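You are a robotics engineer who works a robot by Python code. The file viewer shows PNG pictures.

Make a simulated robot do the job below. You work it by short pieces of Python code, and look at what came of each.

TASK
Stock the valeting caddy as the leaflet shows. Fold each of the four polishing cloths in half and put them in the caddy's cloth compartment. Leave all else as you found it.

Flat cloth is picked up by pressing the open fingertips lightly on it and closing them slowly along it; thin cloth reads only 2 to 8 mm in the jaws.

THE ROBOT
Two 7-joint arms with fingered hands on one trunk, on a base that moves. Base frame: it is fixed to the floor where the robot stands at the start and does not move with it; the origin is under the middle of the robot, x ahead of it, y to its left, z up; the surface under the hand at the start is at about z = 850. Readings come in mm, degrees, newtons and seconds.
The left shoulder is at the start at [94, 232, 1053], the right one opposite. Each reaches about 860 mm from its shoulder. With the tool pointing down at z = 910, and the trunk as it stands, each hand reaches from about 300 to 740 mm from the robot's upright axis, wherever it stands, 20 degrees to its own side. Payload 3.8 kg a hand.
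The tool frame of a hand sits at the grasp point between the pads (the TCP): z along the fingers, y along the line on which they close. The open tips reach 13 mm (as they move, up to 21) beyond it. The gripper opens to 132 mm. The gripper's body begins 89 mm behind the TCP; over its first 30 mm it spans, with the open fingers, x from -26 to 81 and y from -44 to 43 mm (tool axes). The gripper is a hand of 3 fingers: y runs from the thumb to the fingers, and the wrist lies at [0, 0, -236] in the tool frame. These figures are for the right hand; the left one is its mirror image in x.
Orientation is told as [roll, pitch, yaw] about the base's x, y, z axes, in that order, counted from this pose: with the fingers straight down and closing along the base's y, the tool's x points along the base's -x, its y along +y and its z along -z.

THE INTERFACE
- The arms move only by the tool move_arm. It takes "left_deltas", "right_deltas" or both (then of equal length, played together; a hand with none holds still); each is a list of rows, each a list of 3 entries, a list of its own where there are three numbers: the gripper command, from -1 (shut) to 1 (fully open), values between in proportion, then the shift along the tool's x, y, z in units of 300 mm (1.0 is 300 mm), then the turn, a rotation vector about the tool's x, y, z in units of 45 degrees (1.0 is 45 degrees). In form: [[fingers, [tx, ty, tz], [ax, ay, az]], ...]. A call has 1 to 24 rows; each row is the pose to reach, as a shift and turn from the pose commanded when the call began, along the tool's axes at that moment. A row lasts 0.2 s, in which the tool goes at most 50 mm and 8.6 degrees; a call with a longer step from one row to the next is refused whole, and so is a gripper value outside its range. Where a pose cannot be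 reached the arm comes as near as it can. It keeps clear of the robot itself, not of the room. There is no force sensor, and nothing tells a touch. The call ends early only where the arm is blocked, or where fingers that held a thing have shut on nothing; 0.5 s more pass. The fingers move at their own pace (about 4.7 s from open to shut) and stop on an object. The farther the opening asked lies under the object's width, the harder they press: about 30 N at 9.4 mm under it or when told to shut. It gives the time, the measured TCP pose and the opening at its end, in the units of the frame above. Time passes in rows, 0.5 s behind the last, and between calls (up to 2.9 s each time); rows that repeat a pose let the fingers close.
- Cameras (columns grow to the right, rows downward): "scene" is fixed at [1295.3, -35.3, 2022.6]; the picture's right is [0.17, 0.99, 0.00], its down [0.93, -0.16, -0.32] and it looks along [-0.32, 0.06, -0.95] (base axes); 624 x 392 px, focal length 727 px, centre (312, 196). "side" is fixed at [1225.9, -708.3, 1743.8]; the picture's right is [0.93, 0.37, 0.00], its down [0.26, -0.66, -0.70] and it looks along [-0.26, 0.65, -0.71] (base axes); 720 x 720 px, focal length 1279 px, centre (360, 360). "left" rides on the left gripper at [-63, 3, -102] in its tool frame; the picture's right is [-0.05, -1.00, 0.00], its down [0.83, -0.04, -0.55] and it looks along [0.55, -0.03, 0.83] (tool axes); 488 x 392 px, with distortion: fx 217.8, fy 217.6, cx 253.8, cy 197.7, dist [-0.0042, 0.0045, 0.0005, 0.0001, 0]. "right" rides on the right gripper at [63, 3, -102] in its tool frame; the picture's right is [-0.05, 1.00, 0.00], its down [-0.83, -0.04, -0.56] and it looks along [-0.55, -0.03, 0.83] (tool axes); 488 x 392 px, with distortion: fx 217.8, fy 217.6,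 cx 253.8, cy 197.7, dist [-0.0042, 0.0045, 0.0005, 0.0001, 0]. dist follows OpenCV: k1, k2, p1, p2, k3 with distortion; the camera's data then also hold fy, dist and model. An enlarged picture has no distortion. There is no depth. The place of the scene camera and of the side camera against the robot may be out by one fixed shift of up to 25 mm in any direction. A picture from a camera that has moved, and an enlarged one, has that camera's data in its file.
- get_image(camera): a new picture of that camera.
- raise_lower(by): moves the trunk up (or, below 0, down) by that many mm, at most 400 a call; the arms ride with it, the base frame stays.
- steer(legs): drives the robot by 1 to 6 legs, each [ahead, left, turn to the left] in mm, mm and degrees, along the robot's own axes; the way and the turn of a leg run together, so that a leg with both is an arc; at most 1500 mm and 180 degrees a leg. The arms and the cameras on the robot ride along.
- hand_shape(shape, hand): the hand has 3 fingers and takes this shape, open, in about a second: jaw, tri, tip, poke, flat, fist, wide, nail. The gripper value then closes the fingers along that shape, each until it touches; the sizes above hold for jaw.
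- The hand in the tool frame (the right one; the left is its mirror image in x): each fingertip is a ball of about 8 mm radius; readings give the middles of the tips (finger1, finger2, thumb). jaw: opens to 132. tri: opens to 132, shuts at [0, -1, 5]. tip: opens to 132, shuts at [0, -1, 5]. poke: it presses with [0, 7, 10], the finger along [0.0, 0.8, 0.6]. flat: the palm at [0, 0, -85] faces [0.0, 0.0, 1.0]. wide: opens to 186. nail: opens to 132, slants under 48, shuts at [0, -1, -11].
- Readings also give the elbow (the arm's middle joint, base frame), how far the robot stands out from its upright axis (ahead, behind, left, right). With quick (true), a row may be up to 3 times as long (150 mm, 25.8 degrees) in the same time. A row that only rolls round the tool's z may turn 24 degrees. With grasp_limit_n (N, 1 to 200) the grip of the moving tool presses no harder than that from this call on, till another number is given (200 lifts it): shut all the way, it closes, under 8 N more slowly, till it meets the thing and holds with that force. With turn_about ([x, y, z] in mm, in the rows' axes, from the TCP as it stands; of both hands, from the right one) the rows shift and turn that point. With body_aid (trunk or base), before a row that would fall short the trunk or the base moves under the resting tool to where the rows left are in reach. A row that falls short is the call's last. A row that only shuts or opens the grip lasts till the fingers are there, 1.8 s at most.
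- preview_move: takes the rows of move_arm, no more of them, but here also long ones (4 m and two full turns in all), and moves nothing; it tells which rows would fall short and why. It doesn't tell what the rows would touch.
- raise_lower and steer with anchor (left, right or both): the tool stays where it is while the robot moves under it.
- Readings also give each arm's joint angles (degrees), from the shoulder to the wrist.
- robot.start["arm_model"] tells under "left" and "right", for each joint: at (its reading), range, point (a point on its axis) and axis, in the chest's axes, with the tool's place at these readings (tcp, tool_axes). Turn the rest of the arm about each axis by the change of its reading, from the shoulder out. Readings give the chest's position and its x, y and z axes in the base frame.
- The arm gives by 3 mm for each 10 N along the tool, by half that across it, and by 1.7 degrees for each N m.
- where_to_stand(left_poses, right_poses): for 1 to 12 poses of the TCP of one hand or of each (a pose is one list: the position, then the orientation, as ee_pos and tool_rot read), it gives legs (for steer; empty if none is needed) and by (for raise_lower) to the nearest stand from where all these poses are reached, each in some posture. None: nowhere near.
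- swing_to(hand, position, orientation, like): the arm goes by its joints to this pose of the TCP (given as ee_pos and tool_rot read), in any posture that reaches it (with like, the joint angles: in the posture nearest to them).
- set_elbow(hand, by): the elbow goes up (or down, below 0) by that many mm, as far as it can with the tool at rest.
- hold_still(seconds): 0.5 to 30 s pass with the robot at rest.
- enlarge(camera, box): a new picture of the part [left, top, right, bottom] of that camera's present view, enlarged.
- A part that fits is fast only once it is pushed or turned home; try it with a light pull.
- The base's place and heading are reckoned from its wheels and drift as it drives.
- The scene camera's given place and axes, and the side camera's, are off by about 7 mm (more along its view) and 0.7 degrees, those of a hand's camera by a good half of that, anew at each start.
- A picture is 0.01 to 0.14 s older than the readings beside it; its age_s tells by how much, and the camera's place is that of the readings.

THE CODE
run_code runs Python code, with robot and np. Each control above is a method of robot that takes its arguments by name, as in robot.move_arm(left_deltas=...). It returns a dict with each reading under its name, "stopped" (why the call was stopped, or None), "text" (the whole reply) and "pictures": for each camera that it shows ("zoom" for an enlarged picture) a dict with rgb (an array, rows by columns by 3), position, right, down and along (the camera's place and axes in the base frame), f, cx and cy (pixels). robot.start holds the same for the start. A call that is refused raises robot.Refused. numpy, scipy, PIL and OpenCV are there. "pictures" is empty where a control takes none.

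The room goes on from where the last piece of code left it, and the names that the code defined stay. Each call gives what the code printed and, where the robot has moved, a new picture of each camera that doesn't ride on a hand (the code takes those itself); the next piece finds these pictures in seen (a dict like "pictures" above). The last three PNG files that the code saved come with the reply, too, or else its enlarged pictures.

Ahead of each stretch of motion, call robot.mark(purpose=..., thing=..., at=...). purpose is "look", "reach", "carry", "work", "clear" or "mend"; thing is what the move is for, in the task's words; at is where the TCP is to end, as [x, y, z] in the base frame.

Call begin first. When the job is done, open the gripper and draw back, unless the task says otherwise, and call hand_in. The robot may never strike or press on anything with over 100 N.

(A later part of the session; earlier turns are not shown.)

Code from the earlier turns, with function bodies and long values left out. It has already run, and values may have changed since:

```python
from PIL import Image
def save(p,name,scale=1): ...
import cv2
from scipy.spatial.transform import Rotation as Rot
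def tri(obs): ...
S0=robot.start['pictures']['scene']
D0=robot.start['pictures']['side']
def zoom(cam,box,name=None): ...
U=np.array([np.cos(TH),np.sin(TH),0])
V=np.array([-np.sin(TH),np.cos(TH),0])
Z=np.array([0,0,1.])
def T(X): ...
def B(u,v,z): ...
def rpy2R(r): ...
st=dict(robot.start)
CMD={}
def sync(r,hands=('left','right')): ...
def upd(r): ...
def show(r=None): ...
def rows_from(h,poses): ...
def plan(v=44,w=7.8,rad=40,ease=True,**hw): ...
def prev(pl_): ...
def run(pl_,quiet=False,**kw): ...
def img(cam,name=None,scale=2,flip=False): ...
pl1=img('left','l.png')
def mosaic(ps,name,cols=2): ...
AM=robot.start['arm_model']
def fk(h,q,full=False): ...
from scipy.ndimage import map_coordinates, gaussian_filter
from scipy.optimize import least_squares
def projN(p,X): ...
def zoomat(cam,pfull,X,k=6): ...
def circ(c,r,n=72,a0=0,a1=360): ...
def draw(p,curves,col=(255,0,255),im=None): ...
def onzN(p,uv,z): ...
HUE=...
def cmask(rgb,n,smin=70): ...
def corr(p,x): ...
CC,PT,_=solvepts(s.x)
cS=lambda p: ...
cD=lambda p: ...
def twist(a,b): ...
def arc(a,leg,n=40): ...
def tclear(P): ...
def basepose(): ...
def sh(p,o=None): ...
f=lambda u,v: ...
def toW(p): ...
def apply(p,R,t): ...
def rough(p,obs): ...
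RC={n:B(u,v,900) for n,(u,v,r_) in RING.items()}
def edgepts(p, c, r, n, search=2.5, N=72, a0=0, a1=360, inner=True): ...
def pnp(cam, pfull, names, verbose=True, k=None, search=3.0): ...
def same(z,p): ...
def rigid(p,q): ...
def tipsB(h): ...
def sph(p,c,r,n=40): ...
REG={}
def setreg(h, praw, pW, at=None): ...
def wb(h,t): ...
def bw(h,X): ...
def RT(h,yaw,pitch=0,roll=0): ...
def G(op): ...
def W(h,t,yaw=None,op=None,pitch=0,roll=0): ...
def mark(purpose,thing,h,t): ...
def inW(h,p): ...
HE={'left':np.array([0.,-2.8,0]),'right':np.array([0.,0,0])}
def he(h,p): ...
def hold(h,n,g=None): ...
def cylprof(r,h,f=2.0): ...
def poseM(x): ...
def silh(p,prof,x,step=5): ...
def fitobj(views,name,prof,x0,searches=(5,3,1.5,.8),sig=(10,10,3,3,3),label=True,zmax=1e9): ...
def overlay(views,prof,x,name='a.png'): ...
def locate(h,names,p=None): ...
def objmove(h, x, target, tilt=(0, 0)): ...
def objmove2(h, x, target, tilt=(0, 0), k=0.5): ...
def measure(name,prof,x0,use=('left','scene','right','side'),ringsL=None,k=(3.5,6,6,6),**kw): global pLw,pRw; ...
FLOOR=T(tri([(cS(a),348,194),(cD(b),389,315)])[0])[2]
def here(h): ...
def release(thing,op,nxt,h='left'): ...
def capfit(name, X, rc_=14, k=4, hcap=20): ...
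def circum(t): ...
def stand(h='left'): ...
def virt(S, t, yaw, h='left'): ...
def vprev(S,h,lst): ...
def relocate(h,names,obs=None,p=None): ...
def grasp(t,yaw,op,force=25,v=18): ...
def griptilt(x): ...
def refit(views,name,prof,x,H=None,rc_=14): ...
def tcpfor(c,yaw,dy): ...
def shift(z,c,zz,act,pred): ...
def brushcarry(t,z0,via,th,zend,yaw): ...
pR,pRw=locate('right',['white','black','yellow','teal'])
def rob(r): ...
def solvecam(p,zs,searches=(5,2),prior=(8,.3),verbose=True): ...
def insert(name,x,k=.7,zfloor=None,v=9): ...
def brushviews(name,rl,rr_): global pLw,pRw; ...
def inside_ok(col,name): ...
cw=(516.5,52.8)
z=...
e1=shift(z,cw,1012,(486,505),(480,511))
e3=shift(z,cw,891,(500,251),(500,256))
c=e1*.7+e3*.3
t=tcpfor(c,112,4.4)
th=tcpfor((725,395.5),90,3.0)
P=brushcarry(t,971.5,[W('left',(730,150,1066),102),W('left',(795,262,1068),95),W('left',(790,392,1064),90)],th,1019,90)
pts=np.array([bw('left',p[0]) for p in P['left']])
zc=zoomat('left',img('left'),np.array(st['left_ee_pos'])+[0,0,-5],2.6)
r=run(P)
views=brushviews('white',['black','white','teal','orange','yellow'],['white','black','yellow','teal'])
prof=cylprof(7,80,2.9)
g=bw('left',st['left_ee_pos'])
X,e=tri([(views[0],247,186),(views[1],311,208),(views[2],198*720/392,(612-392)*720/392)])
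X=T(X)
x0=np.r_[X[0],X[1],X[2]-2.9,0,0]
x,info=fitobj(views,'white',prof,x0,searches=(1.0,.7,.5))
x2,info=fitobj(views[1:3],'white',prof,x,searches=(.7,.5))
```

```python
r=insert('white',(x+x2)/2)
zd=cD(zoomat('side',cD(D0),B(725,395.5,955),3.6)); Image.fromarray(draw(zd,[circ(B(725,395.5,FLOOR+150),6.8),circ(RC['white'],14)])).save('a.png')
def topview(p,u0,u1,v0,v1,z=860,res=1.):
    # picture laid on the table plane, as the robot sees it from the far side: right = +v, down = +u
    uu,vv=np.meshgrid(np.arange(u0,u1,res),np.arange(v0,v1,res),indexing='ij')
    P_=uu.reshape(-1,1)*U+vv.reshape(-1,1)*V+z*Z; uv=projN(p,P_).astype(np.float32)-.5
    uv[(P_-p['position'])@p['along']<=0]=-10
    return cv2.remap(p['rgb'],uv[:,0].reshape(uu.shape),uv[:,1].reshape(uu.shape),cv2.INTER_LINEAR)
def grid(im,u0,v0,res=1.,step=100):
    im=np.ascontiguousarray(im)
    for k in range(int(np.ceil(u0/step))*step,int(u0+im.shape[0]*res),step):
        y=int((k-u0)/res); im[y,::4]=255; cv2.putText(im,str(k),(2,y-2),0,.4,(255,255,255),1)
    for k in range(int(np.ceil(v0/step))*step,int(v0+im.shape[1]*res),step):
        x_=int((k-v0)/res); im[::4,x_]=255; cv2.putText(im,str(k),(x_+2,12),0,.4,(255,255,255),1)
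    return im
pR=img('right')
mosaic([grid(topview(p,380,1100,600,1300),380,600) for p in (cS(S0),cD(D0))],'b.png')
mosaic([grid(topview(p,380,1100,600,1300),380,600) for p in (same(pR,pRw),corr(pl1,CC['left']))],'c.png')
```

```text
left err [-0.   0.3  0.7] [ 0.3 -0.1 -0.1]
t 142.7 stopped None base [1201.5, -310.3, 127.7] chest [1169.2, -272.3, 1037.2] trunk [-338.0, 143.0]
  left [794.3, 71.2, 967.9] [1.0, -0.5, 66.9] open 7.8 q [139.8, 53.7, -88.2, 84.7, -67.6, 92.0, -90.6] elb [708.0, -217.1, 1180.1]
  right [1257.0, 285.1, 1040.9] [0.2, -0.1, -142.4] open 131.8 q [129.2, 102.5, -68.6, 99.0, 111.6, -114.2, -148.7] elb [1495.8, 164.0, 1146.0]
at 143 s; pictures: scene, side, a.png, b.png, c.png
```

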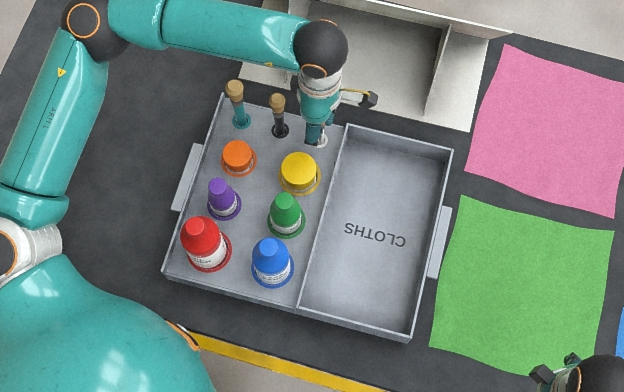

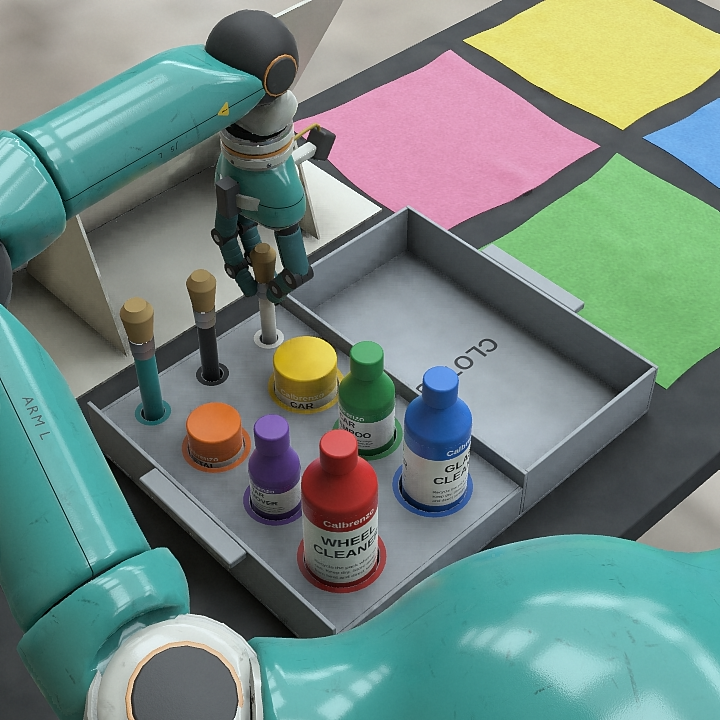

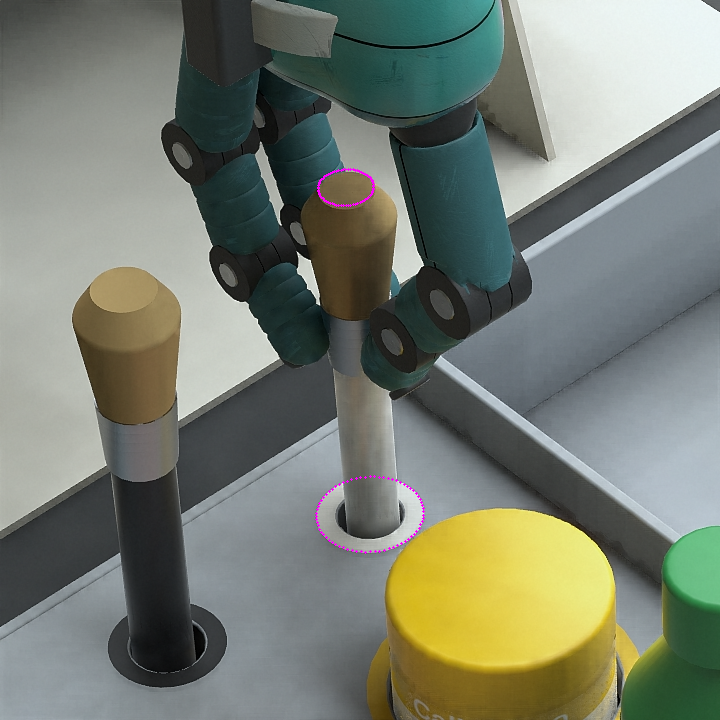

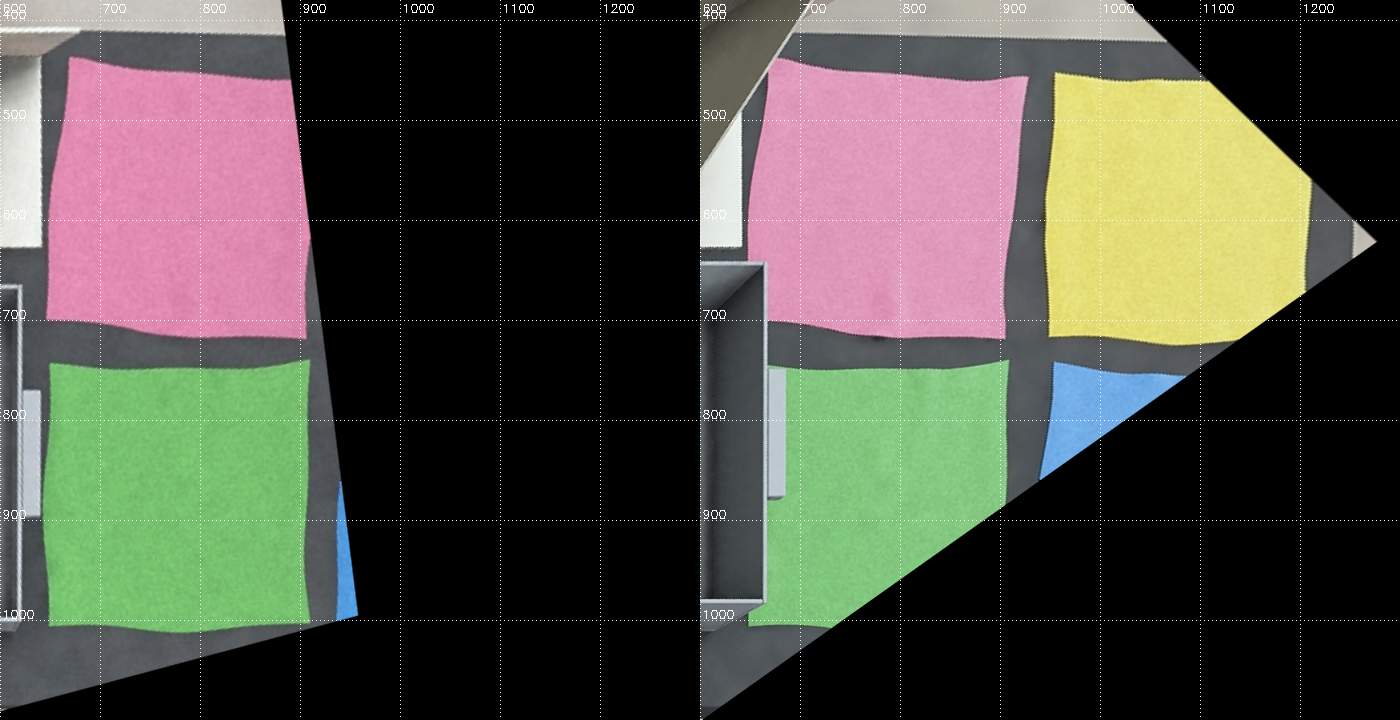

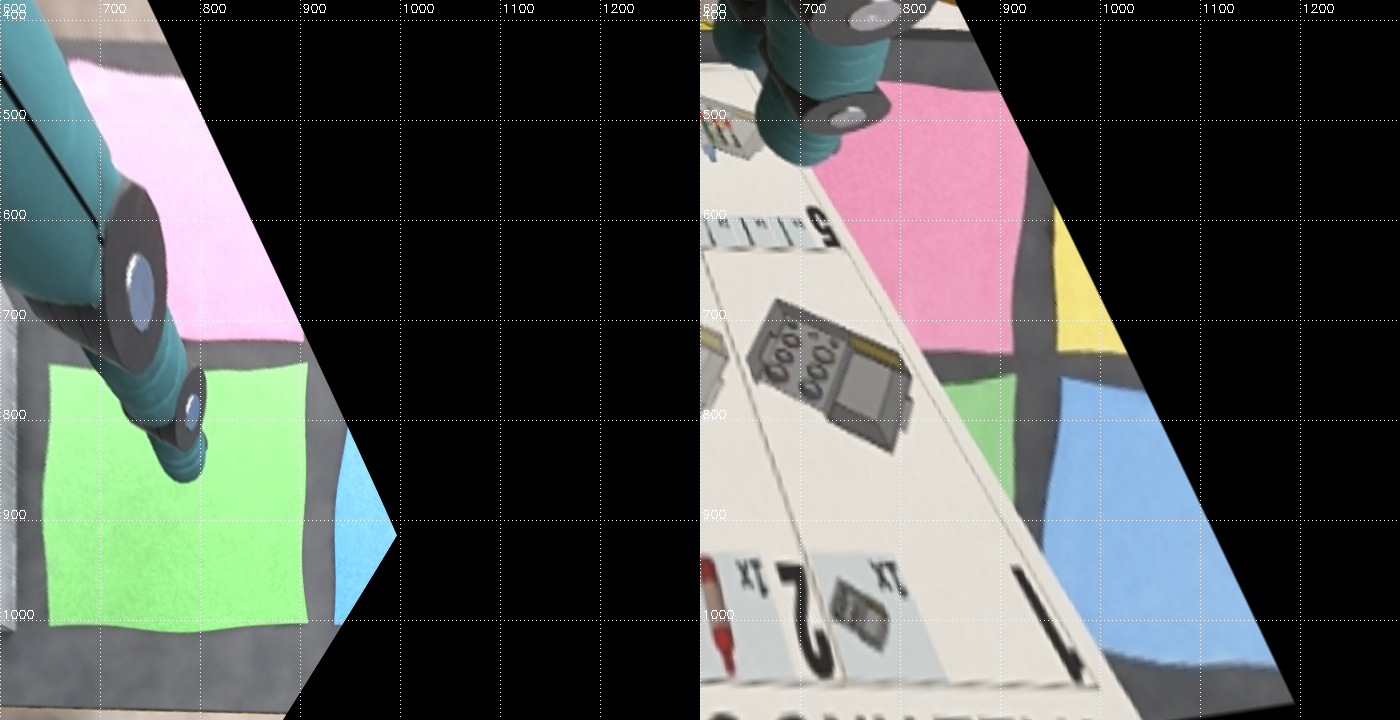

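```python
def ik(h,p,R,q0,c=None,C=None,elb=0.0):
    q=np.array(q0,float); lo,hi=np.array(AM[h]['range']).T
    def f_(q):
        t,Rt,pts,ax=fk(h,q,True); return np.r_[(t-p),np.degrees(Rot.from_matrix(Rt@R.T).as_rotvec())*4,(q-q0)*.02]
    s=least_squares(f_,np.clip(q,lo+1,hi-1),bounds=(lo,hi)); return s.x,np.linalg.norm(s.fun[:6])
def ikS(S,h,t,yaw,q0):
    a=np.radians(S[2]); d=np.array(t[:2])-S[:2]; pr_=np.array([np.cos(a)*d[0]+np.sin(a)*d[1],-np.sin(a)*d[0]+np.cos(a)*d[1],t[2]-3])
    c=np.array([46.3,0,1037.5]); C=np.array(robot.start['chest axes']).T
    q,e=ik(h,C.T@(pr_-c),C.T@rpy2R([0,0,yaw-S[2]]),q0); el=c+C@fk(h,q,True)[2][3]
    ew=np.array([S[0]+np.cos(a)*el[0]-np.sin(a)*el[1],S[1]+np.sin(a)*el[0]+np.cos(a)*el[1],el[2]])
    print('  ',h,t,'rf',pr_[:2].round(),'q',q.round(),'err %.1f'%e,'elbow',ew.round()); return q
for S,picks in [((1275,925,227),[(979,777),(769,777)]),((1230,800,205),[(686,780),(476,785)])]:
    print(S)
    for h,pk,u_,q in (('left',picks[0],955,[135,55,-85,95,-68,90,-20]),('right',picks[1],745,[135,70,-85,70,110,-95,-20])):
        for t in [(*pk,872),(pk[0]+(0 if pk[0]>700 else 60),pk[1],1010),(u_,590,1055),(u_,495,880)]: q=ikS(S,h,t,180,q)
def vprev2(S,lst):
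    d={}
    for h,k in(('left',0),('right',1)):
        ps=[]
        for row in lst:
            t2,y2=virt(S,row[k][0],row[k][1],h); ps.append((wb(h,t2),RT(h,y2),CMD[h][2]))
        d[h+'_deltas']=rows_from(h,ps)
    r=robot.preview_move(**d); print([l for l in r['text'].split('\n') if 'fingertips' not in l])
def seq(pl_,pr_,du=0): return [(((*pl_,1000),180),((*pr_,1000),180)),(((*pl_,872),180),((*pr_,872),180)),(((pl_[0]+du,pl_[1],1010),180),((pr_[0]+du,pr_[1],1010),180)),(((955,590,1055),180),((745,590,1055),180)),(((955,495,880),180),((745,495,880),180))]
mid=(((900,600,1060),150),((760,850,1050),250))
vprev2((1275,925,227),[mid]+seq((979,777),(769,777)))
vprev2((1230,800,205),[mid]+seq((686,780),(476,785),60)[1:])
```

```text
(1275, 925, 227)
   left (979, 777, 872) rf [ 310. -116.] q [138.  24. -81. 108. -74.  81. -25.] err 0.0 elbow [1129.  521. 1145.]
   left (979, 777, 1010) rf [ 310. -116.] q [148.  27. -70.  98. -61.  94. -31.] err 0.0 elbow [1152.  535. 1210.]
   left (955, 590, 1055) rf [463.  -6.] q [143.  43. -71.  84. -65. 105. -59.] err 0.0 elbow [1212.  466. 1198.]
   left (955, 495, 880) rf [533.  59.] q [125.  50. -79.  91. -79.  90. -68.] err 0.0 elbow [1242.  412. 1108.]
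   right (769, 777, 872) rf [ 453. -269.] q [127.  90. -91. 119. 104. -83.  12.] err 0.0 elbow [ 735. 1073. 1136.]
   right (769, 777, 1010) rf [ 453. -269.] q [ 141.   88.  -84.  108.  116. -101.   10.] err 0.0 elbow [ 747. 1067. 1173.]
   right (745, 590, 1055) rf [ 606. -159.] q [ 143.   52.  -87.   58.  111. -106.   -4.] err 0.0 elbow [ 792.  871. 1196.]
   right (745, 495, 880) rf [676. -94.] q [128.  34. -90.  40. 106. -91.  -9.] err 0.0 elbow [ 822.  784. 1102.]
(1230, 800, 205)
   left (686, 780, 872) rf [ 501. -212.] q [137.  -0. -86.  37. -72.  89. -49.] err 0.0 elbow [ 929.  606. 1100.]
   left (746, 780, 1010) rf [ 447. -186.] q [149.  11. -79.  53. -65.  98. -39.] err 0.0 elbow [ 951.  570. 1187.]
   left (955, 590, 1055) rf [338.  74.] q [149.  62. -71. 117. -50.  98. -22.] err 0.0 elbow [1088.  329. 1228.]
   left (955, 495, 880) rf [378. 160.] q [128.  77. -82. 133. -74.  83. -32.] err 0.0 elbow [1136.  258. 1140.]
   right (476, 785, 872) rf [ 690. -305.] q [123.  53. -90.  40. 105. -91. -52.] err 0.0 elbow [ 728.  946. 1094.]
   right (536, 785, 1010) rf [ 635. -280.] q [ 136.   61.  -88.   55.  107. -103.  -41.] err 0.0 elbow [ 746.  983. 1167.]
   right (745, 590, 1055) rf [528. -15.] q [ 148.   42.  -84.   70.  118. -102.   -3.] err 0.0 elbow [ 786.  877. 1215.]
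   right (745, 495, 880) rf [568.  71.] q [134.  25. -90.  59. 110. -86.  -3.] err 0.0 elbow [ 790.  790. 1124.]
['every row is in reach']
['every row is in reach']
at 143 s; pictures: scene, side
```

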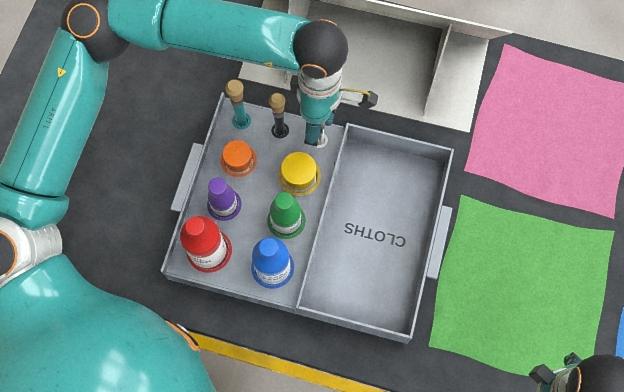

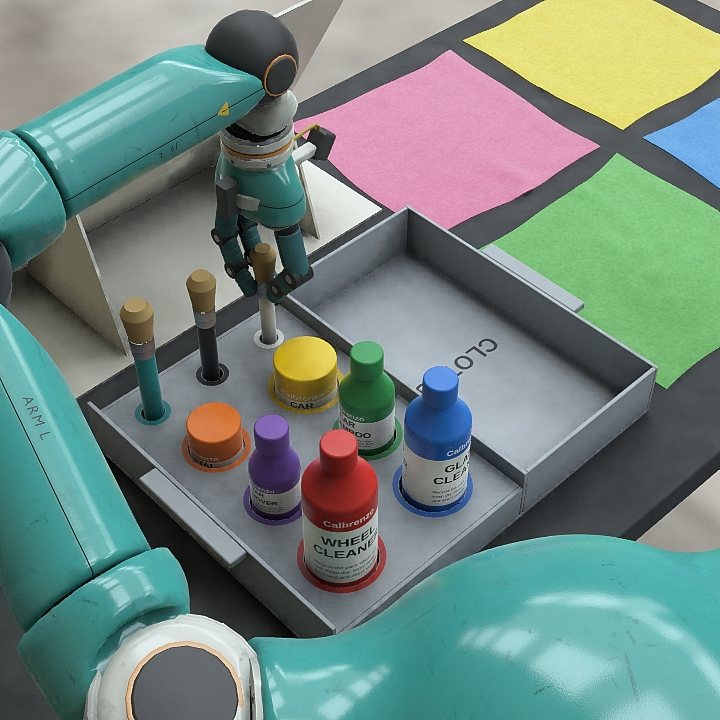

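```python
release('white brush',40,(728,395.5,1075))
c0=here('left')
r=run(plan(left=[W('left',(c0[0],c0[1],1078),90)],v=30),quiet=True)
S3=(1275,925,227); leg=twist(stand(),S3); print(leg,tclear(arc(stand(),leg)).min())
mark('reach','green polishing cloth','left',(979,777,872))
r=robot.steer(legs=[[float(v) for v in leg]]); upd(r); sync(r); show(r); print(stand())
pL=img('left','l.png',1.5); pR=img('right','r.png',1.5,True)
```

```text
[np.float64(-143.5745523602896), np.float64(-765.8966738382652), np.float64(76.34749985963285)] 180.406107439813
t 153.0 stopped None base [1507.4, 339.9, -155.6] chest [1458.8, 318.9, 1038.1] trunk [-339.0, 143.0]
  left [1039.6, 31.3, 1076.9] [-0.1, -0.3, 143.9] open 39.4 q [148.2, 49.8, -85.3, 69.2, -62.5, 105.2, -96.7] elb [1300.0, -86.0, 1220.9]
  right [935.4, 530.3, 1040.9] [0.2, -0.1, -65.4] open 131.8 q [129.0, 102.5, -68.7, 99.1, 111.6, -114.0, -148.7] elb [1108.1, 735.9, 1147.0]
(np.float64(1280.530426218914), np.float64(920.5137353641253), np.float64(-132.64749985963286))
at 153 s; pictures: scene, side, l.png, r.png
```

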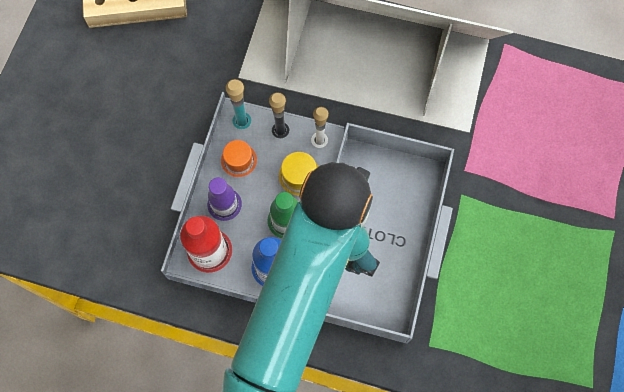

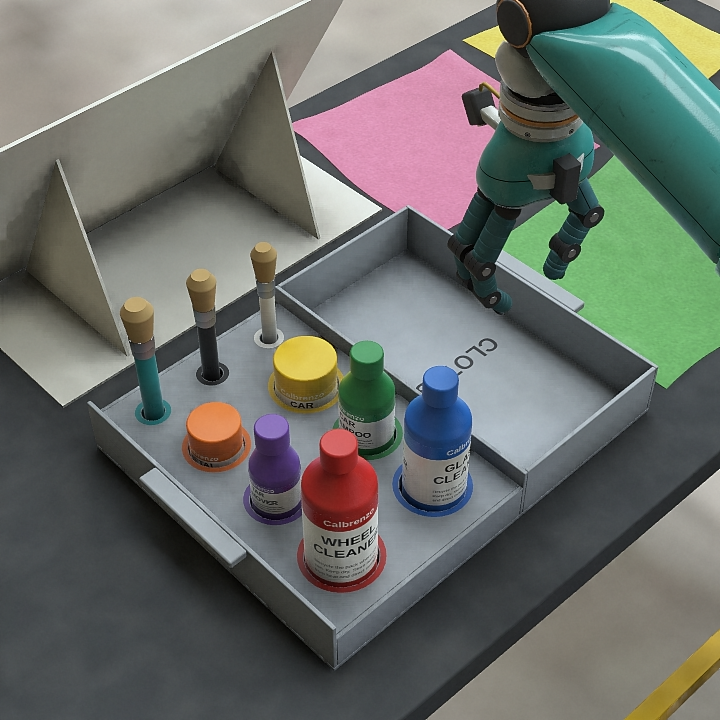

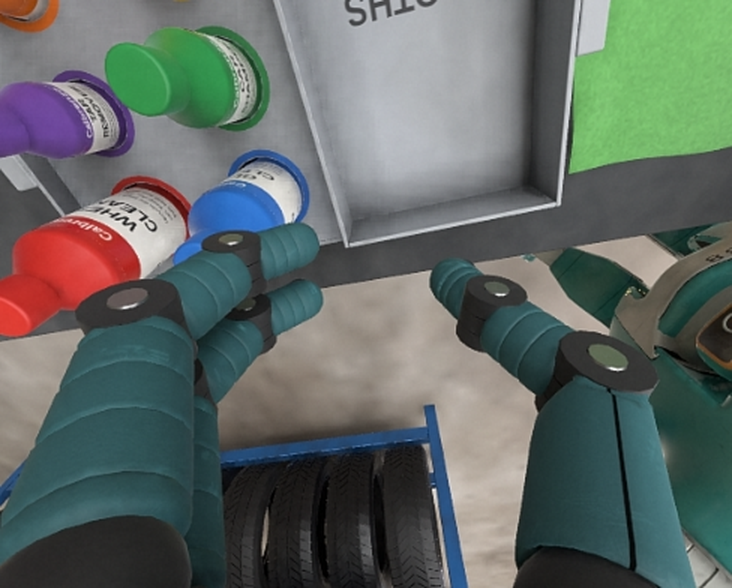

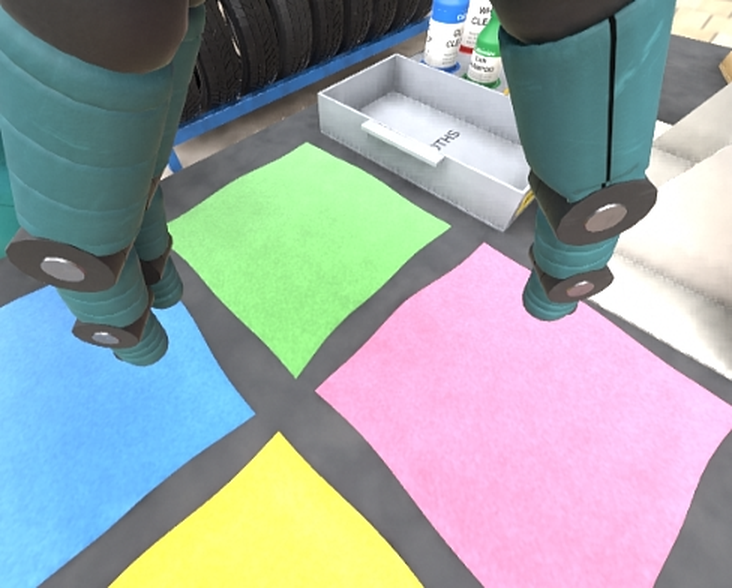

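```python
HUE['green_c']=(57,14); HUE['pink']=(163,14); HUE['yellow_c']=(27,8); HUE['blue_c']=(106,8)
def clothmask(rgb,n):
    m=cmask(rgb,{'green':'green_c','pink':'pink','yellow':'yellow_c','blue':'blue_c'}[n],35)&(rgb.max(2)>110)
    return cv2.morphologyEx(m.astype(np.uint8),cv2.MORPH_OPEN,np.ones((3,3),np.uint8))
def outline(p,n,z=860,near=None):
    m=clothmask(p['rgb'],n); cs,_=cv2.findContours(m,cv2.RETR_EXTERNAL,cv2.CHAIN_APPROX_NONE); c=max(cs,key=cv2.contourArea)[:,0].astype(float)+.5
    H,W_=m.shape; c=c[(c[:,0]>2)&(c[:,0]<W_-2)&(c[:,1]>2)&(c[:,1]<H-2)]
    X=onzN(p,c,z); return np.c_[X@U,X@V]
def corners(O): return np.array([O[np.argmax(O@np.array(d))] for d in((-1,-1),(-1,1),(1,1),(1,-1))])
zg=cS(zoom('scene',[400,180,624,392])); zp=cD(zoom('side',[280,0,720,300]))
OG=outline(zg,'green'); OP=outline(zp,'pink'); CG=corners(OG); CP=corners(OP); print(CG,CP)
OY=outline(zp,'yellow'); print(corners(OY))
Wp=lambda c,z=860:B(c[0],c[1],z)
obs=[(Wp(CG[0]),f(451,227)),(Wp(CG[1]),f(296,378)),(Wp(CG[3]),f(307,142)),(Wp(CP[2]),f(315,391)),(B(1008.8,613.9,916.5),f(318,92)),(B(1008,436,916.5),f(395,53))]
oldR=[a.copy() for a in REG['right']]; REG['right']=list(rough(he('right',pR),obs))
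print('right z offset old/new',oldR[1][2],REG['right'][1][2])
REG['left']=list(rough(he('left',pL),[(Wp(CG[3]),(569/1.5,174/1.5)),(B(1008.8,613.9,916.5),(562/1.5,206/1.5)),(B(1008,436,916.5),(347/1.5,246/1.5)),(B(875,380,999),(133/1.5,72/1.5))]))
pL,pLw=relocate('left',['green','blue','red','purple'],p=pL)
print(stand(),stand('right'),REG['left'][1],REG['right'][1])
print(bw('left',st['left_ee_pos']),bw('right',st['right_ee_pos']))
def mid(O,u):
    a=O[abs(O[:,0]-u)<12][:,1]; m=(a.min()+a.max())/2; return a[a<m].mean(),a[a>m].mean()
for u in (760,770,874,979,990): print(u,mid(OG,u),np.mean(mid(OG,u)))
a=OG[abs(OG[:,1]-778)<25][:,0]; print(a[a<870].mean(),a[a>870].mean())
```

```text
[[ 743.3  649.6]
 [ 738.7  908.9]
 [1002.2  909.3]
 [1005.6  649.2]] [[437.8 676.6]
 [458.1 928. ]
 [551.  917.5]
 [698.1 667.2]]
[[ 524.1 1165.7]
 [ 564.9 1210.5]
 [ 670.4 1204.2]
 [ 721.2 1110.8]]
rough [-61.7  77.5  87.9   5.9] 47.72441097065828
right z offset old/new 10.217391351402284 87.93723240615077
rough [30.9  2.  -2.8 -2.5] 2.1303232308578117
cam fix [-3.24, 0.19, 1.85, 0.2, -0.18, -0.6] {'green': 48, 'blue': 38, 'red': 26, 'purple': 38}
(np.float64(1277.5199932692499), np.float64(930.3616984121442), np.float64(-134.05767182234402)) (np.float64(1135.1885234307572), np.float64(1047.309267827514), np.float64(-125.12621487930936)) [25.5 55.1 -1. ] [  3.4 -12.7  87.9]
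[ 955.7  471.5 1075.9] [ 545.6  921.3 1128.8]
760 (np.float64(710.404010162538), np.float64(848.0717428394316)) 779.2378765009848
770 (np.float64(650.1493118240506), np.float64(907.4469299581529)) 778.7981208911017
874 (np.float64(642.8143681820353), np.float64(906.724260594343)) 774.7693143881892
979 (np.float64(648.6690821235634), np.float64(906.354332222864)) 777.5117071732136
990 (np.float64(648.8444150281832), np.float64(907.5875105294455)) 778.2159627788144
747.967169177619 1011.1764141937905
at 153 s; pictures: 495_zoom.png, 496_zoom.png, 497_zoom.png
```

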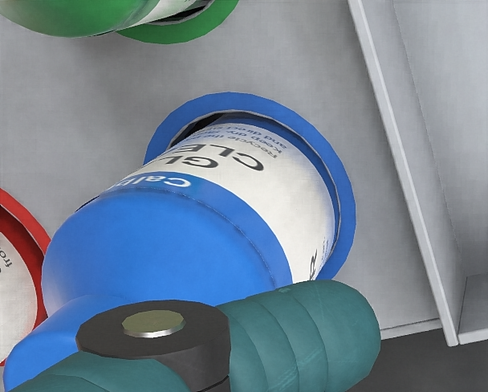

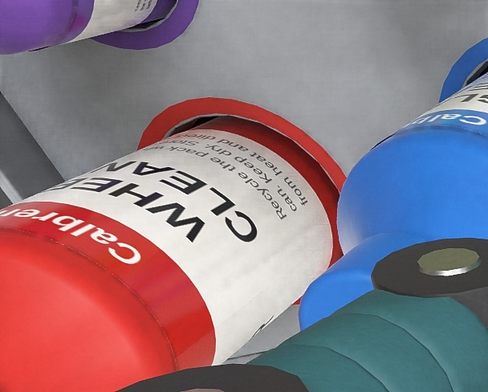

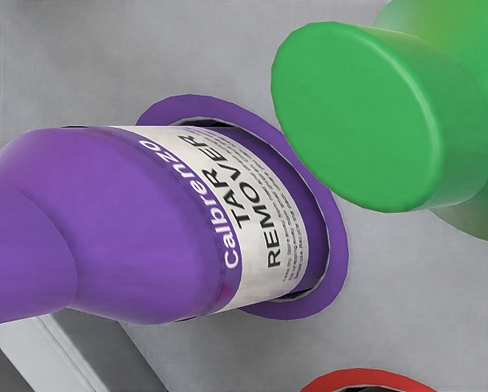

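```python
OPs=outline(cS(S0),'pink'); OPd=outline(cD(D0),'pink'); OYd=outline(cD(D0),'yellow'); print(corners(OPs),corners(OPd),corners(OYd))
CP=corners(OPs)
obs=[(Wp(CG[0]),f(451,227)),(Wp(CG[1]),f(296,378)),(Wp(CG[3]),f(307,142)),(Wp(CP[2]),f(315,391)),(Wp(CP[3]),f(484,242)),(B(1008.8,613.9,916.5),f(318,92)),(B(1008,436,916.5),f(395,53))]
REG['right']=list(rough(he('right',pR),obs)); print(stand(),stand('right'),REG['right'][1])
print(bw('left',st['left_ee_pos']),bw('right',st['right_ee_pos']))
im=grid(topview(inW('right',he('right',pR)),380,1100,600,1300),380,600)
for O in (OG,OPs,OPd,OYd):
    for u,v in O[::3]: cv2.circle(im,(int(v-600),int(u-380)),1,(255,0,0),-1)
Image.fromarray(im).save('a.png')
```

```text
[[437.8 669.8]
 [459.3 886. ]
 [717.4 905.3]
 [699.8 647.2]] [[437.7 676.9]
 [458.6 927.7]
 [715.6 904.4]
 [697.8 666.8]] [[ 455.5  955. ]
 [ 567.5 1211.1]
 [ 668.2 1204.8]
 [ 714.3  948.6]]
rough [59.5  6.8  6.4 -3.2] 1.6245923496193484
(np.float64(1277.5199932692499), np.float64(930.3616984121442), np.float64(-134.05767182234402)) (np.float64(1280.570501138493), np.float64(931.1773885339055), np.float64(-134.22176661577487)) [27.9 58.9  6.4]
[ 955.7  471.5 1075.9] [ 678.5  900.  1047.3]
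at 153 s; pictures: a.png
```

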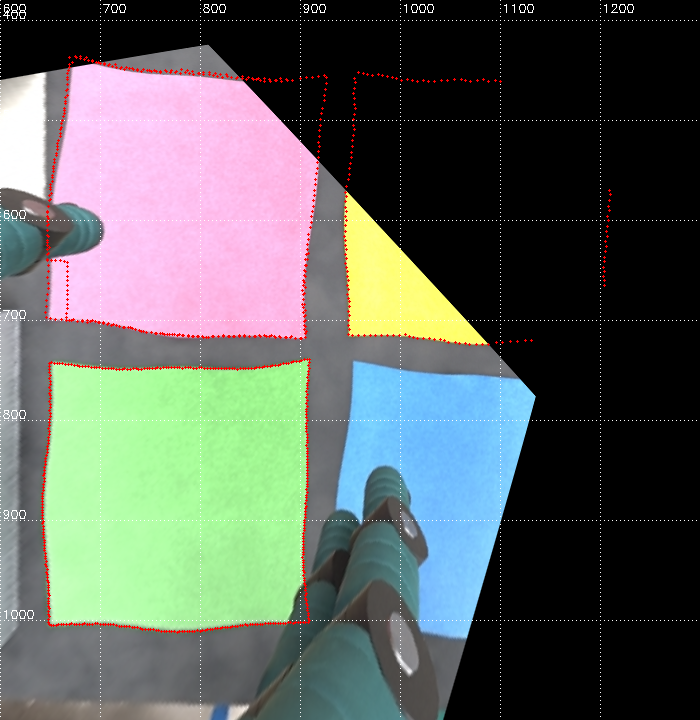

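```python
GL=(986,778); GR=(773,779)
P=plan(left=[W('left',(978,680,1010),176,46),W('left',(*GL,935),180),W('left',(*GL,900),180)],right=[W('right',(745,810,1000),215,46),W('right',(*GR,940),180),W('right',(*GR,900),180)],v=40,w=8.2,rad=[60,20])
rr=prev(P)
pl_=np.array([bw('left',p[0]) for p in P['left']]); pr_=np.array([bw('right',p[0]) for p in P['right']]); print(np.c_[pl_,pr_])
if 'every row' in rr['text']:
    r=run(P); print(st['left_fingertips'],st['right_fingertips'])
    pL=img('left'); pR=img('right')
    ims=[]
    for h,p in(('left',pL),('right',pR)):
        q=inW(h,he(h,p)); im=draw(q,[np.array([Wp(c) for c in OG[::6]])],(255,0,0)); ims.append(cv2.resize(draw(he(h,p),[sph(p,t_,8,16) for t_ in tipsB(h)],im=im),None,fx=1.5,fy=1.5))
    mosaic(ims,'a.png')
    ims=[]
    for h,p in(('left',pL),('right',pR)):
        z=zoomat(h,p,np.array(st[h+'_ee_pos']),2.2); ims.append(draw(he(h,z),[sph(z,t_,8) for t_ in tipsB(h)]))
    mosaic(ims,'b.png')
```

```text
19 rows; every row is in reach
left fingertips at the last pose, as now bent (base frame): [[1159.0, 283.0, 895.0], [1181.0, 274.0, 896.0], [1191.0, 332.0, 897.0]]
right fingertips at the last pose, as now bent (base frame): [[963.0, 310.0, 888.0], [941.0, 319.0, 888.0], [1007.0, 453.0, 890.0]]
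[[ 956.6  479.8 1073.3  681.2  896.4 1045.4]
 [ 958.4  496.3 1068.1  686.4  889.3 1041.7]
 [ 960.1  512.8 1062.9  691.7  882.1 1037.9]
 [ 961.9  529.4 1057.6  697.   875.  1034.2]
 [ 963.7  545.9 1052.4  702.2  867.9 1030.4]
 [ 965.4  562.4 1047.2  707.5  860.8 1026.7]
 [ 967.2  578.9 1042.   712.8  853.6 1022.9]
 [ 969.   595.5 1036.7  717.9  846.7 1019.1]
 [ 970.7  612.  1031.5  722.8  840.2 1015.3]
 [ 972.5  628.5 1026.2  727.4  834.  1011.3]
 [ 974.2  644.7 1020.4  731.8  828.3 1007.2]
 [ 975.8  660.5 1013.7  735.9  822.8 1003.1]
 [ 977.3  675.9 1006.3  739.8  817.8  998.8]
 [ 979.4  699.   993.3  749.   806.3  987.3]
 [ 981.4  722.2  977.7  757.   796.8  974.1]
 [ 983.3  744.6  960.6  763.5  789.6  960.5]
 [ 985.1  766.6  943.3  769.2  783.2  946.4]
 [ 986.   778.   917.1  773.   779.   919.5]
 [ 986.   778.   900.   773.   779.   900. ]]
left err [ 0.5 -0.   0.2] [-0.  -0.3 -0.2]
right err [ 0.   0.2 -0.8] [0.2 0.  0.2]
t 157.2 stopped None base [1507.4, 340.0, -155.6] chest [1458.7, 318.9, 1037.6] trunk [-339.0, 143.0]
  left [1180.8, 305.2, 901.2] [-0.1, 0.3, 158.3] open 45.0 q [151.3, 27.9, -89.4, 109.3, -61.7, 71.5, -29.6] elb [1243.8, 24.8, 1219.0]
  right [979.3, 383.4, 892.8] [-0.2, -0.1, 158.8] open 44.3 q [123.0, 87.9, -80.7, 117.7, 105.7, -88.6, 12.9] elb [1051.2, 673.0, 1128.9]
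[[-12.4, 31.1, 5.5], [11.9, 32.0, 6.0], [0.3, -31.0, 3.9]] [[11.3, 30.4, 4.7], [-11.6, 31.4, 4.3], [-0.1, -32.3, 3.5]]
at 157 s; pictures: scene, side, a.png, b.png
```

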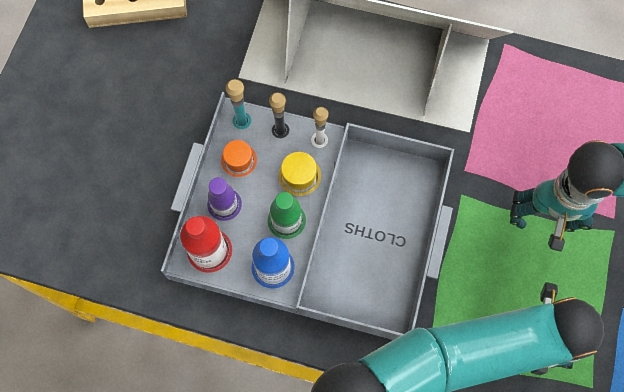

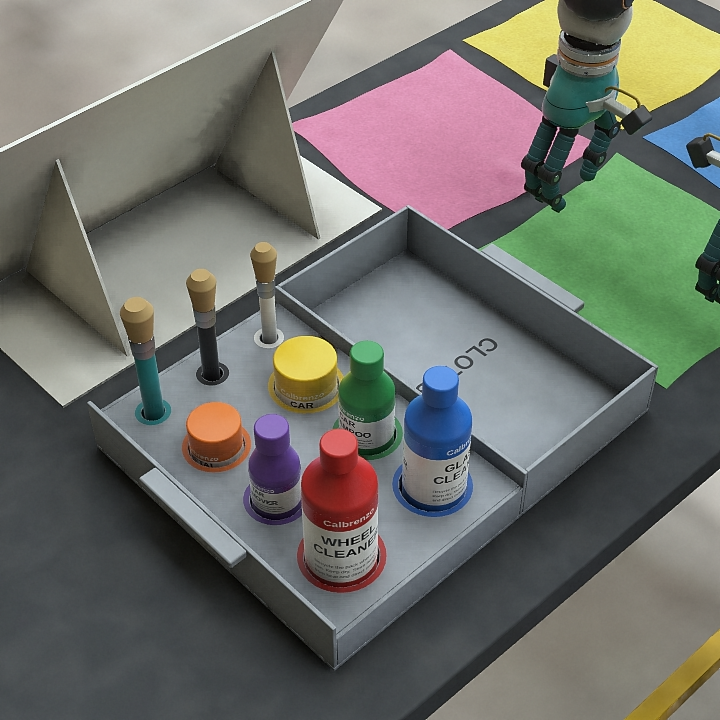

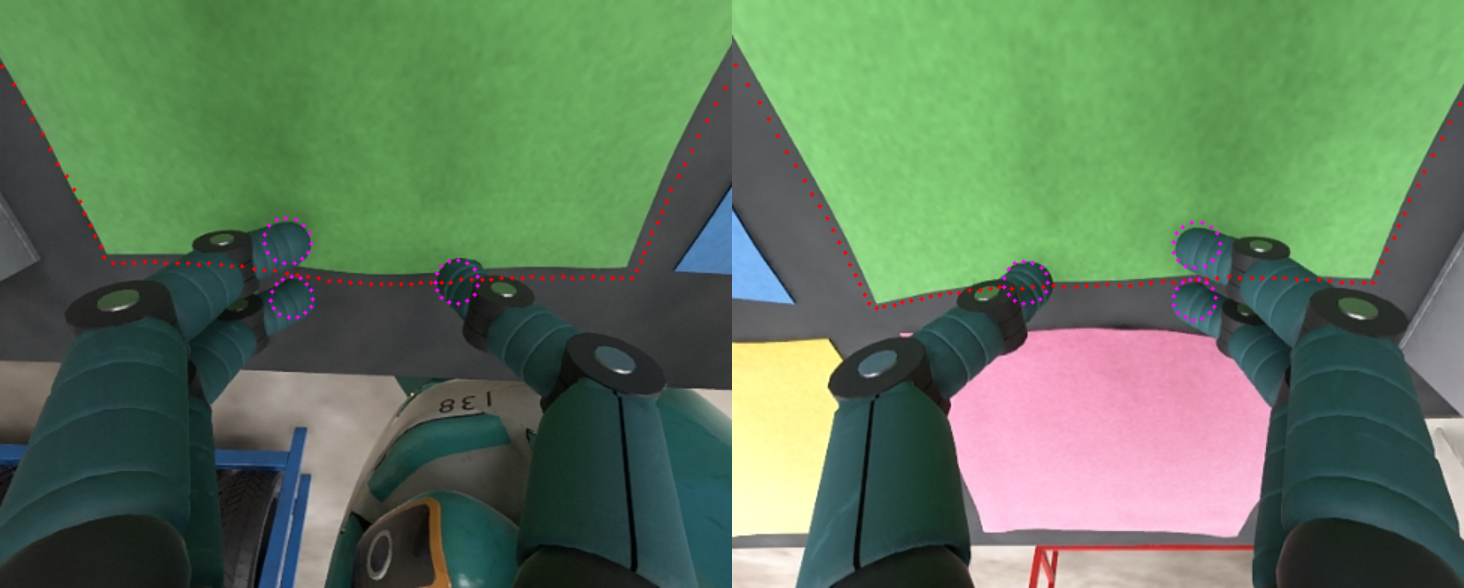

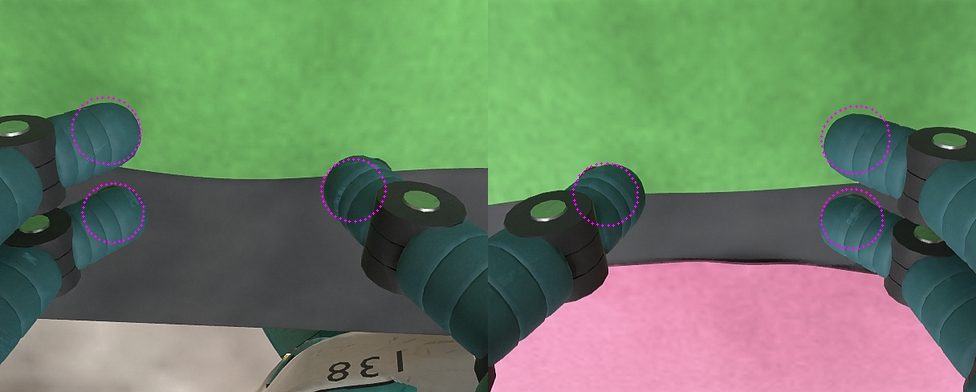

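```python
from scipy.spatial import cKDTree
HE['right']=np.array([.8,-1.,.5])
def edgepix(p,n):
    rgb=p['rgb']; m=clothmask(rgb,n); cs,_=cv2.findContours(m,cv2.RETR_EXTERNAL,cv2.CHAIN_APPROX_NONE)
    c=np.concatenate([k[:,0] for k in cs if cv2.contourArea(k)>1500]); H,W_=m.shape
    c=c[(c[:,0]>4)&(c[:,0]<W_-5)&(c[:,1]>4)&(c[:,1]<H-5)]
    g=cv2.GaussianBlur(m.astype(np.float32),(0,0),2); gy,gx=np.gradient(g); nn=-np.c_[gx[c[:,1],c[:,0]],gy[c[:,1],c[:,0]]]; nn/=np.linalg.norm(nn,axis=1,keepdims=True)+1e-9
    o=np.round(c+4*nn).astype(int); col=cv2.GaussianBlur(rgb,(3,3),0)[o[:,1],o[:,0]].astype(int)
    ok=(col.max(1)-col.min(1)<16)&(col.mean(1)>45)&(col.mean(1)<150)
    im=rgb.astype(np.float32); s=np.arange(-3,3.01,.25); Q=c[:,None,:]+nn[:,None,:]*s[None,:,None]
    C=np.stack([map_coordinates(im[...,k],[Q[...,1],Q[...,0]],order=1) for k in range(3)],-1); d=C[:,0]-C[:,-1]
    t=np.clip(((C-C[:,-1:])*d[:,None]).sum(2)/((d*d).sum(1)[:,None]+1e-6),0,1); off=-3+.25*(t.sum(1)-.5)
    return (c+nn*off[:,None]+.5)[ok]
def outl(p,n,z=860): X=onzN(p,edgepix(p,n),z); return np.c_[X@U,X@V]
def fitoutline(h,p,items,sz=4.):
    pw=inW(h,he(h,p)); E=[(edgepix(p,n),cKDTree(O)) for n,O in items]
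    def f_(x):
        q=corr(pw,[x[0],x[1],x[2],0,0,x[3]]); out=[]
        for e,tr in E:
            X=onzN(q,e,860); d=tr.query(np.c_[X@U,X@V])[0]; out.append(.3*rob(d/1.0))
        return np.r_[np.concatenate(out),x[:2]/15,x[2]/sz,x[3]/1.]
    best=min((least_squares(f_,[a,b,0,0]) for a,b in((0,0),(4,0),(-4,0),(0,4),(0,-4))),key=lambda s:s.cost); x=best.x
    q=corr(pw,[x[0],x[1],x[2],0,0,x[3]]); setreg(h,he(h,p),q); print(h,'fix',T(x[:3]),'yaw %.2f'%x[3],'tcp',bw(h,st[h+'_ee_pos'])); return q
OG0=np.r_[outl(zg,'green'),outl(cS(S0),'green')]
qL=fitoutline('left',pL,[('green',OG0)]); qR=fitoutline('right',pR,[('green',OG0)])
print(REG['left'][1][2],REG['right'][1][2])
ims=[]
for c_,n,p0 in((cS,'scene',S0),(cD,'side',D0)):
    tw=[REG['right'][0]@t+REG['right'][1] for t in tipsB('right')]; z=c_(zoomat(n,c_(p0),np.mean(tw,0),6)); ims.append(draw(z,[sph(z,t,8) for t in tw]))
mosaic(ims,'a.png')
```

```text
left fix [3.3 3.5 4.4] yaw -0.31 tcp [989.7 781.3 904.7]
right fix [-1.4 -0.2  4.6] yaw 0.07 tcp [771.6 778.9 903.8]
3.453158367471815 11.039887024798986
at 157 s; pictures: a.png
```

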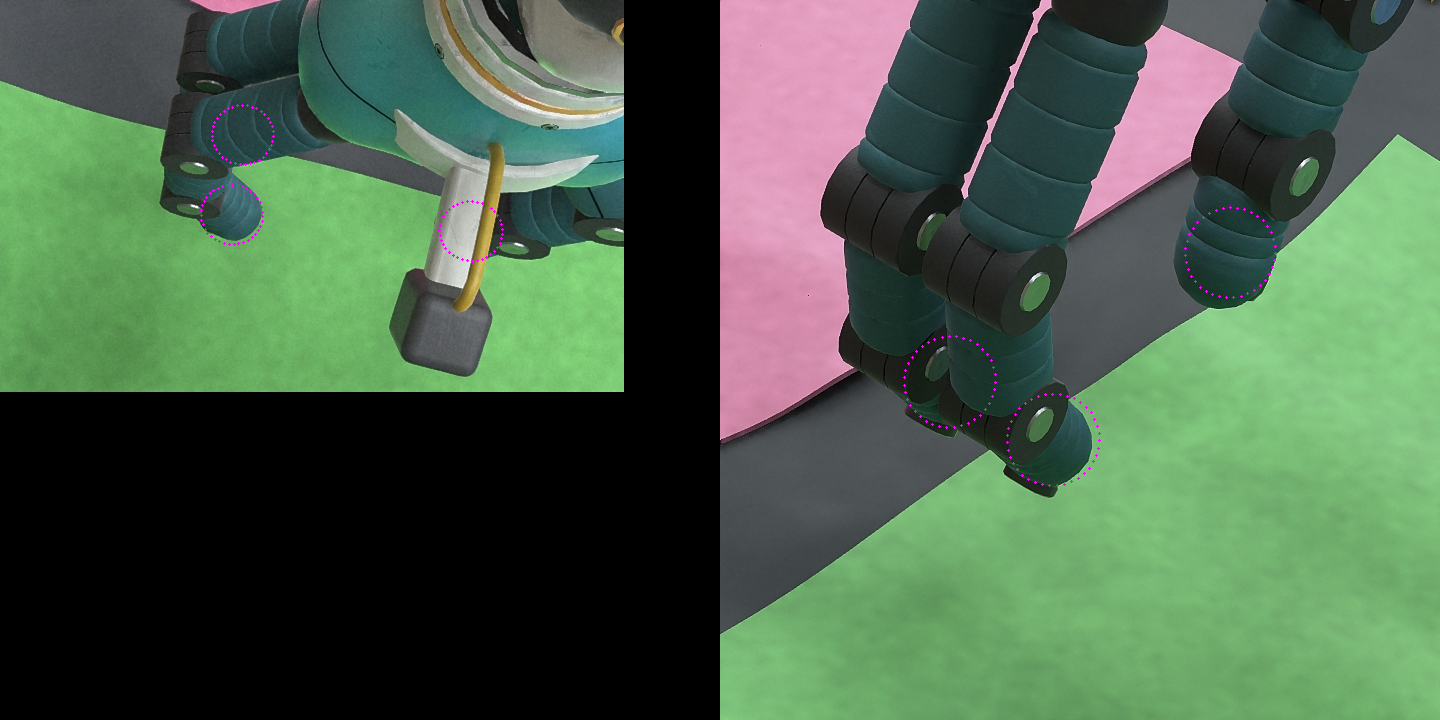

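```python
def both(tl,tr,op=None,v=20,**kw): return plan(left=[W('left',tl,180,op)],right=[W('right',tr,180,op)],v=v,**kw)
P=plan(left=[W('left',(*GL,880),180),W('left',(*GL,871.5),180)],right=[W('right',(*GR,880),180),W('right',(*GR,871.5),180)],v=9,rad=0)
r=run(P); print(bw('left',st['left_ee_pos']),bw('right',st['right_ee_pos'])); print(st['left_fingertips'],st['right_fingertips'])
def handzoom(name='a.png',k=2.2):
    ims=[]
    for h in('left','right'):
        p=img(h); ims.append(zoomat(h,p,np.array(st[h+'_ee_pos']),k))
    mosaic(ims,name)
handzoom()
zd=cD(zoomat('side',cD(D0),B(*GR,875),6)); Image.fromarray(zd['rgb']).save('b.png')
```

```text
left err [ 0.8 -0.1  1.2] [ 0.  -0.2 -0.1]
right err [-0.4 -0.3  1.7] [-0.   0.2 -0.2]
t 158.5 stopped None base [1507.4, 340.0, -155.6] chest [1459.0, 318.9, 1037.7] trunk [-339.0, 143.0]
  left [1176.9, 303.4, 869.2] [-0.1, 0.2, 158.7] open 45.3 q [148.6, 26.4, -92.1, 110.1, -65.7, 68.6, -27.9] elb [1234.0, 27.0, 1202.8]
  right [980.2, 382.6, 862.2] [0.1, -0.2, 158.4] open 44.3 q [119.3, 87.6, -81.7, 119.2, 102.2, -84.7, 14.2] elb [1047.9, 674.1, 1118.9]
[986.8 778.2 872.7] [772.7 778.5 873.2]
[[-12.4, 31.1, 5.5], [11.9, 32.0, 6.0], [0.3, -31.0, 3.9]] [[11.9, 30.2, 4.2], [-12.0, 30.3, 5.0], [-0.1, -32.3, 3.5]]
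at 159 s; pictures: scene, side, a.png, b.png
```

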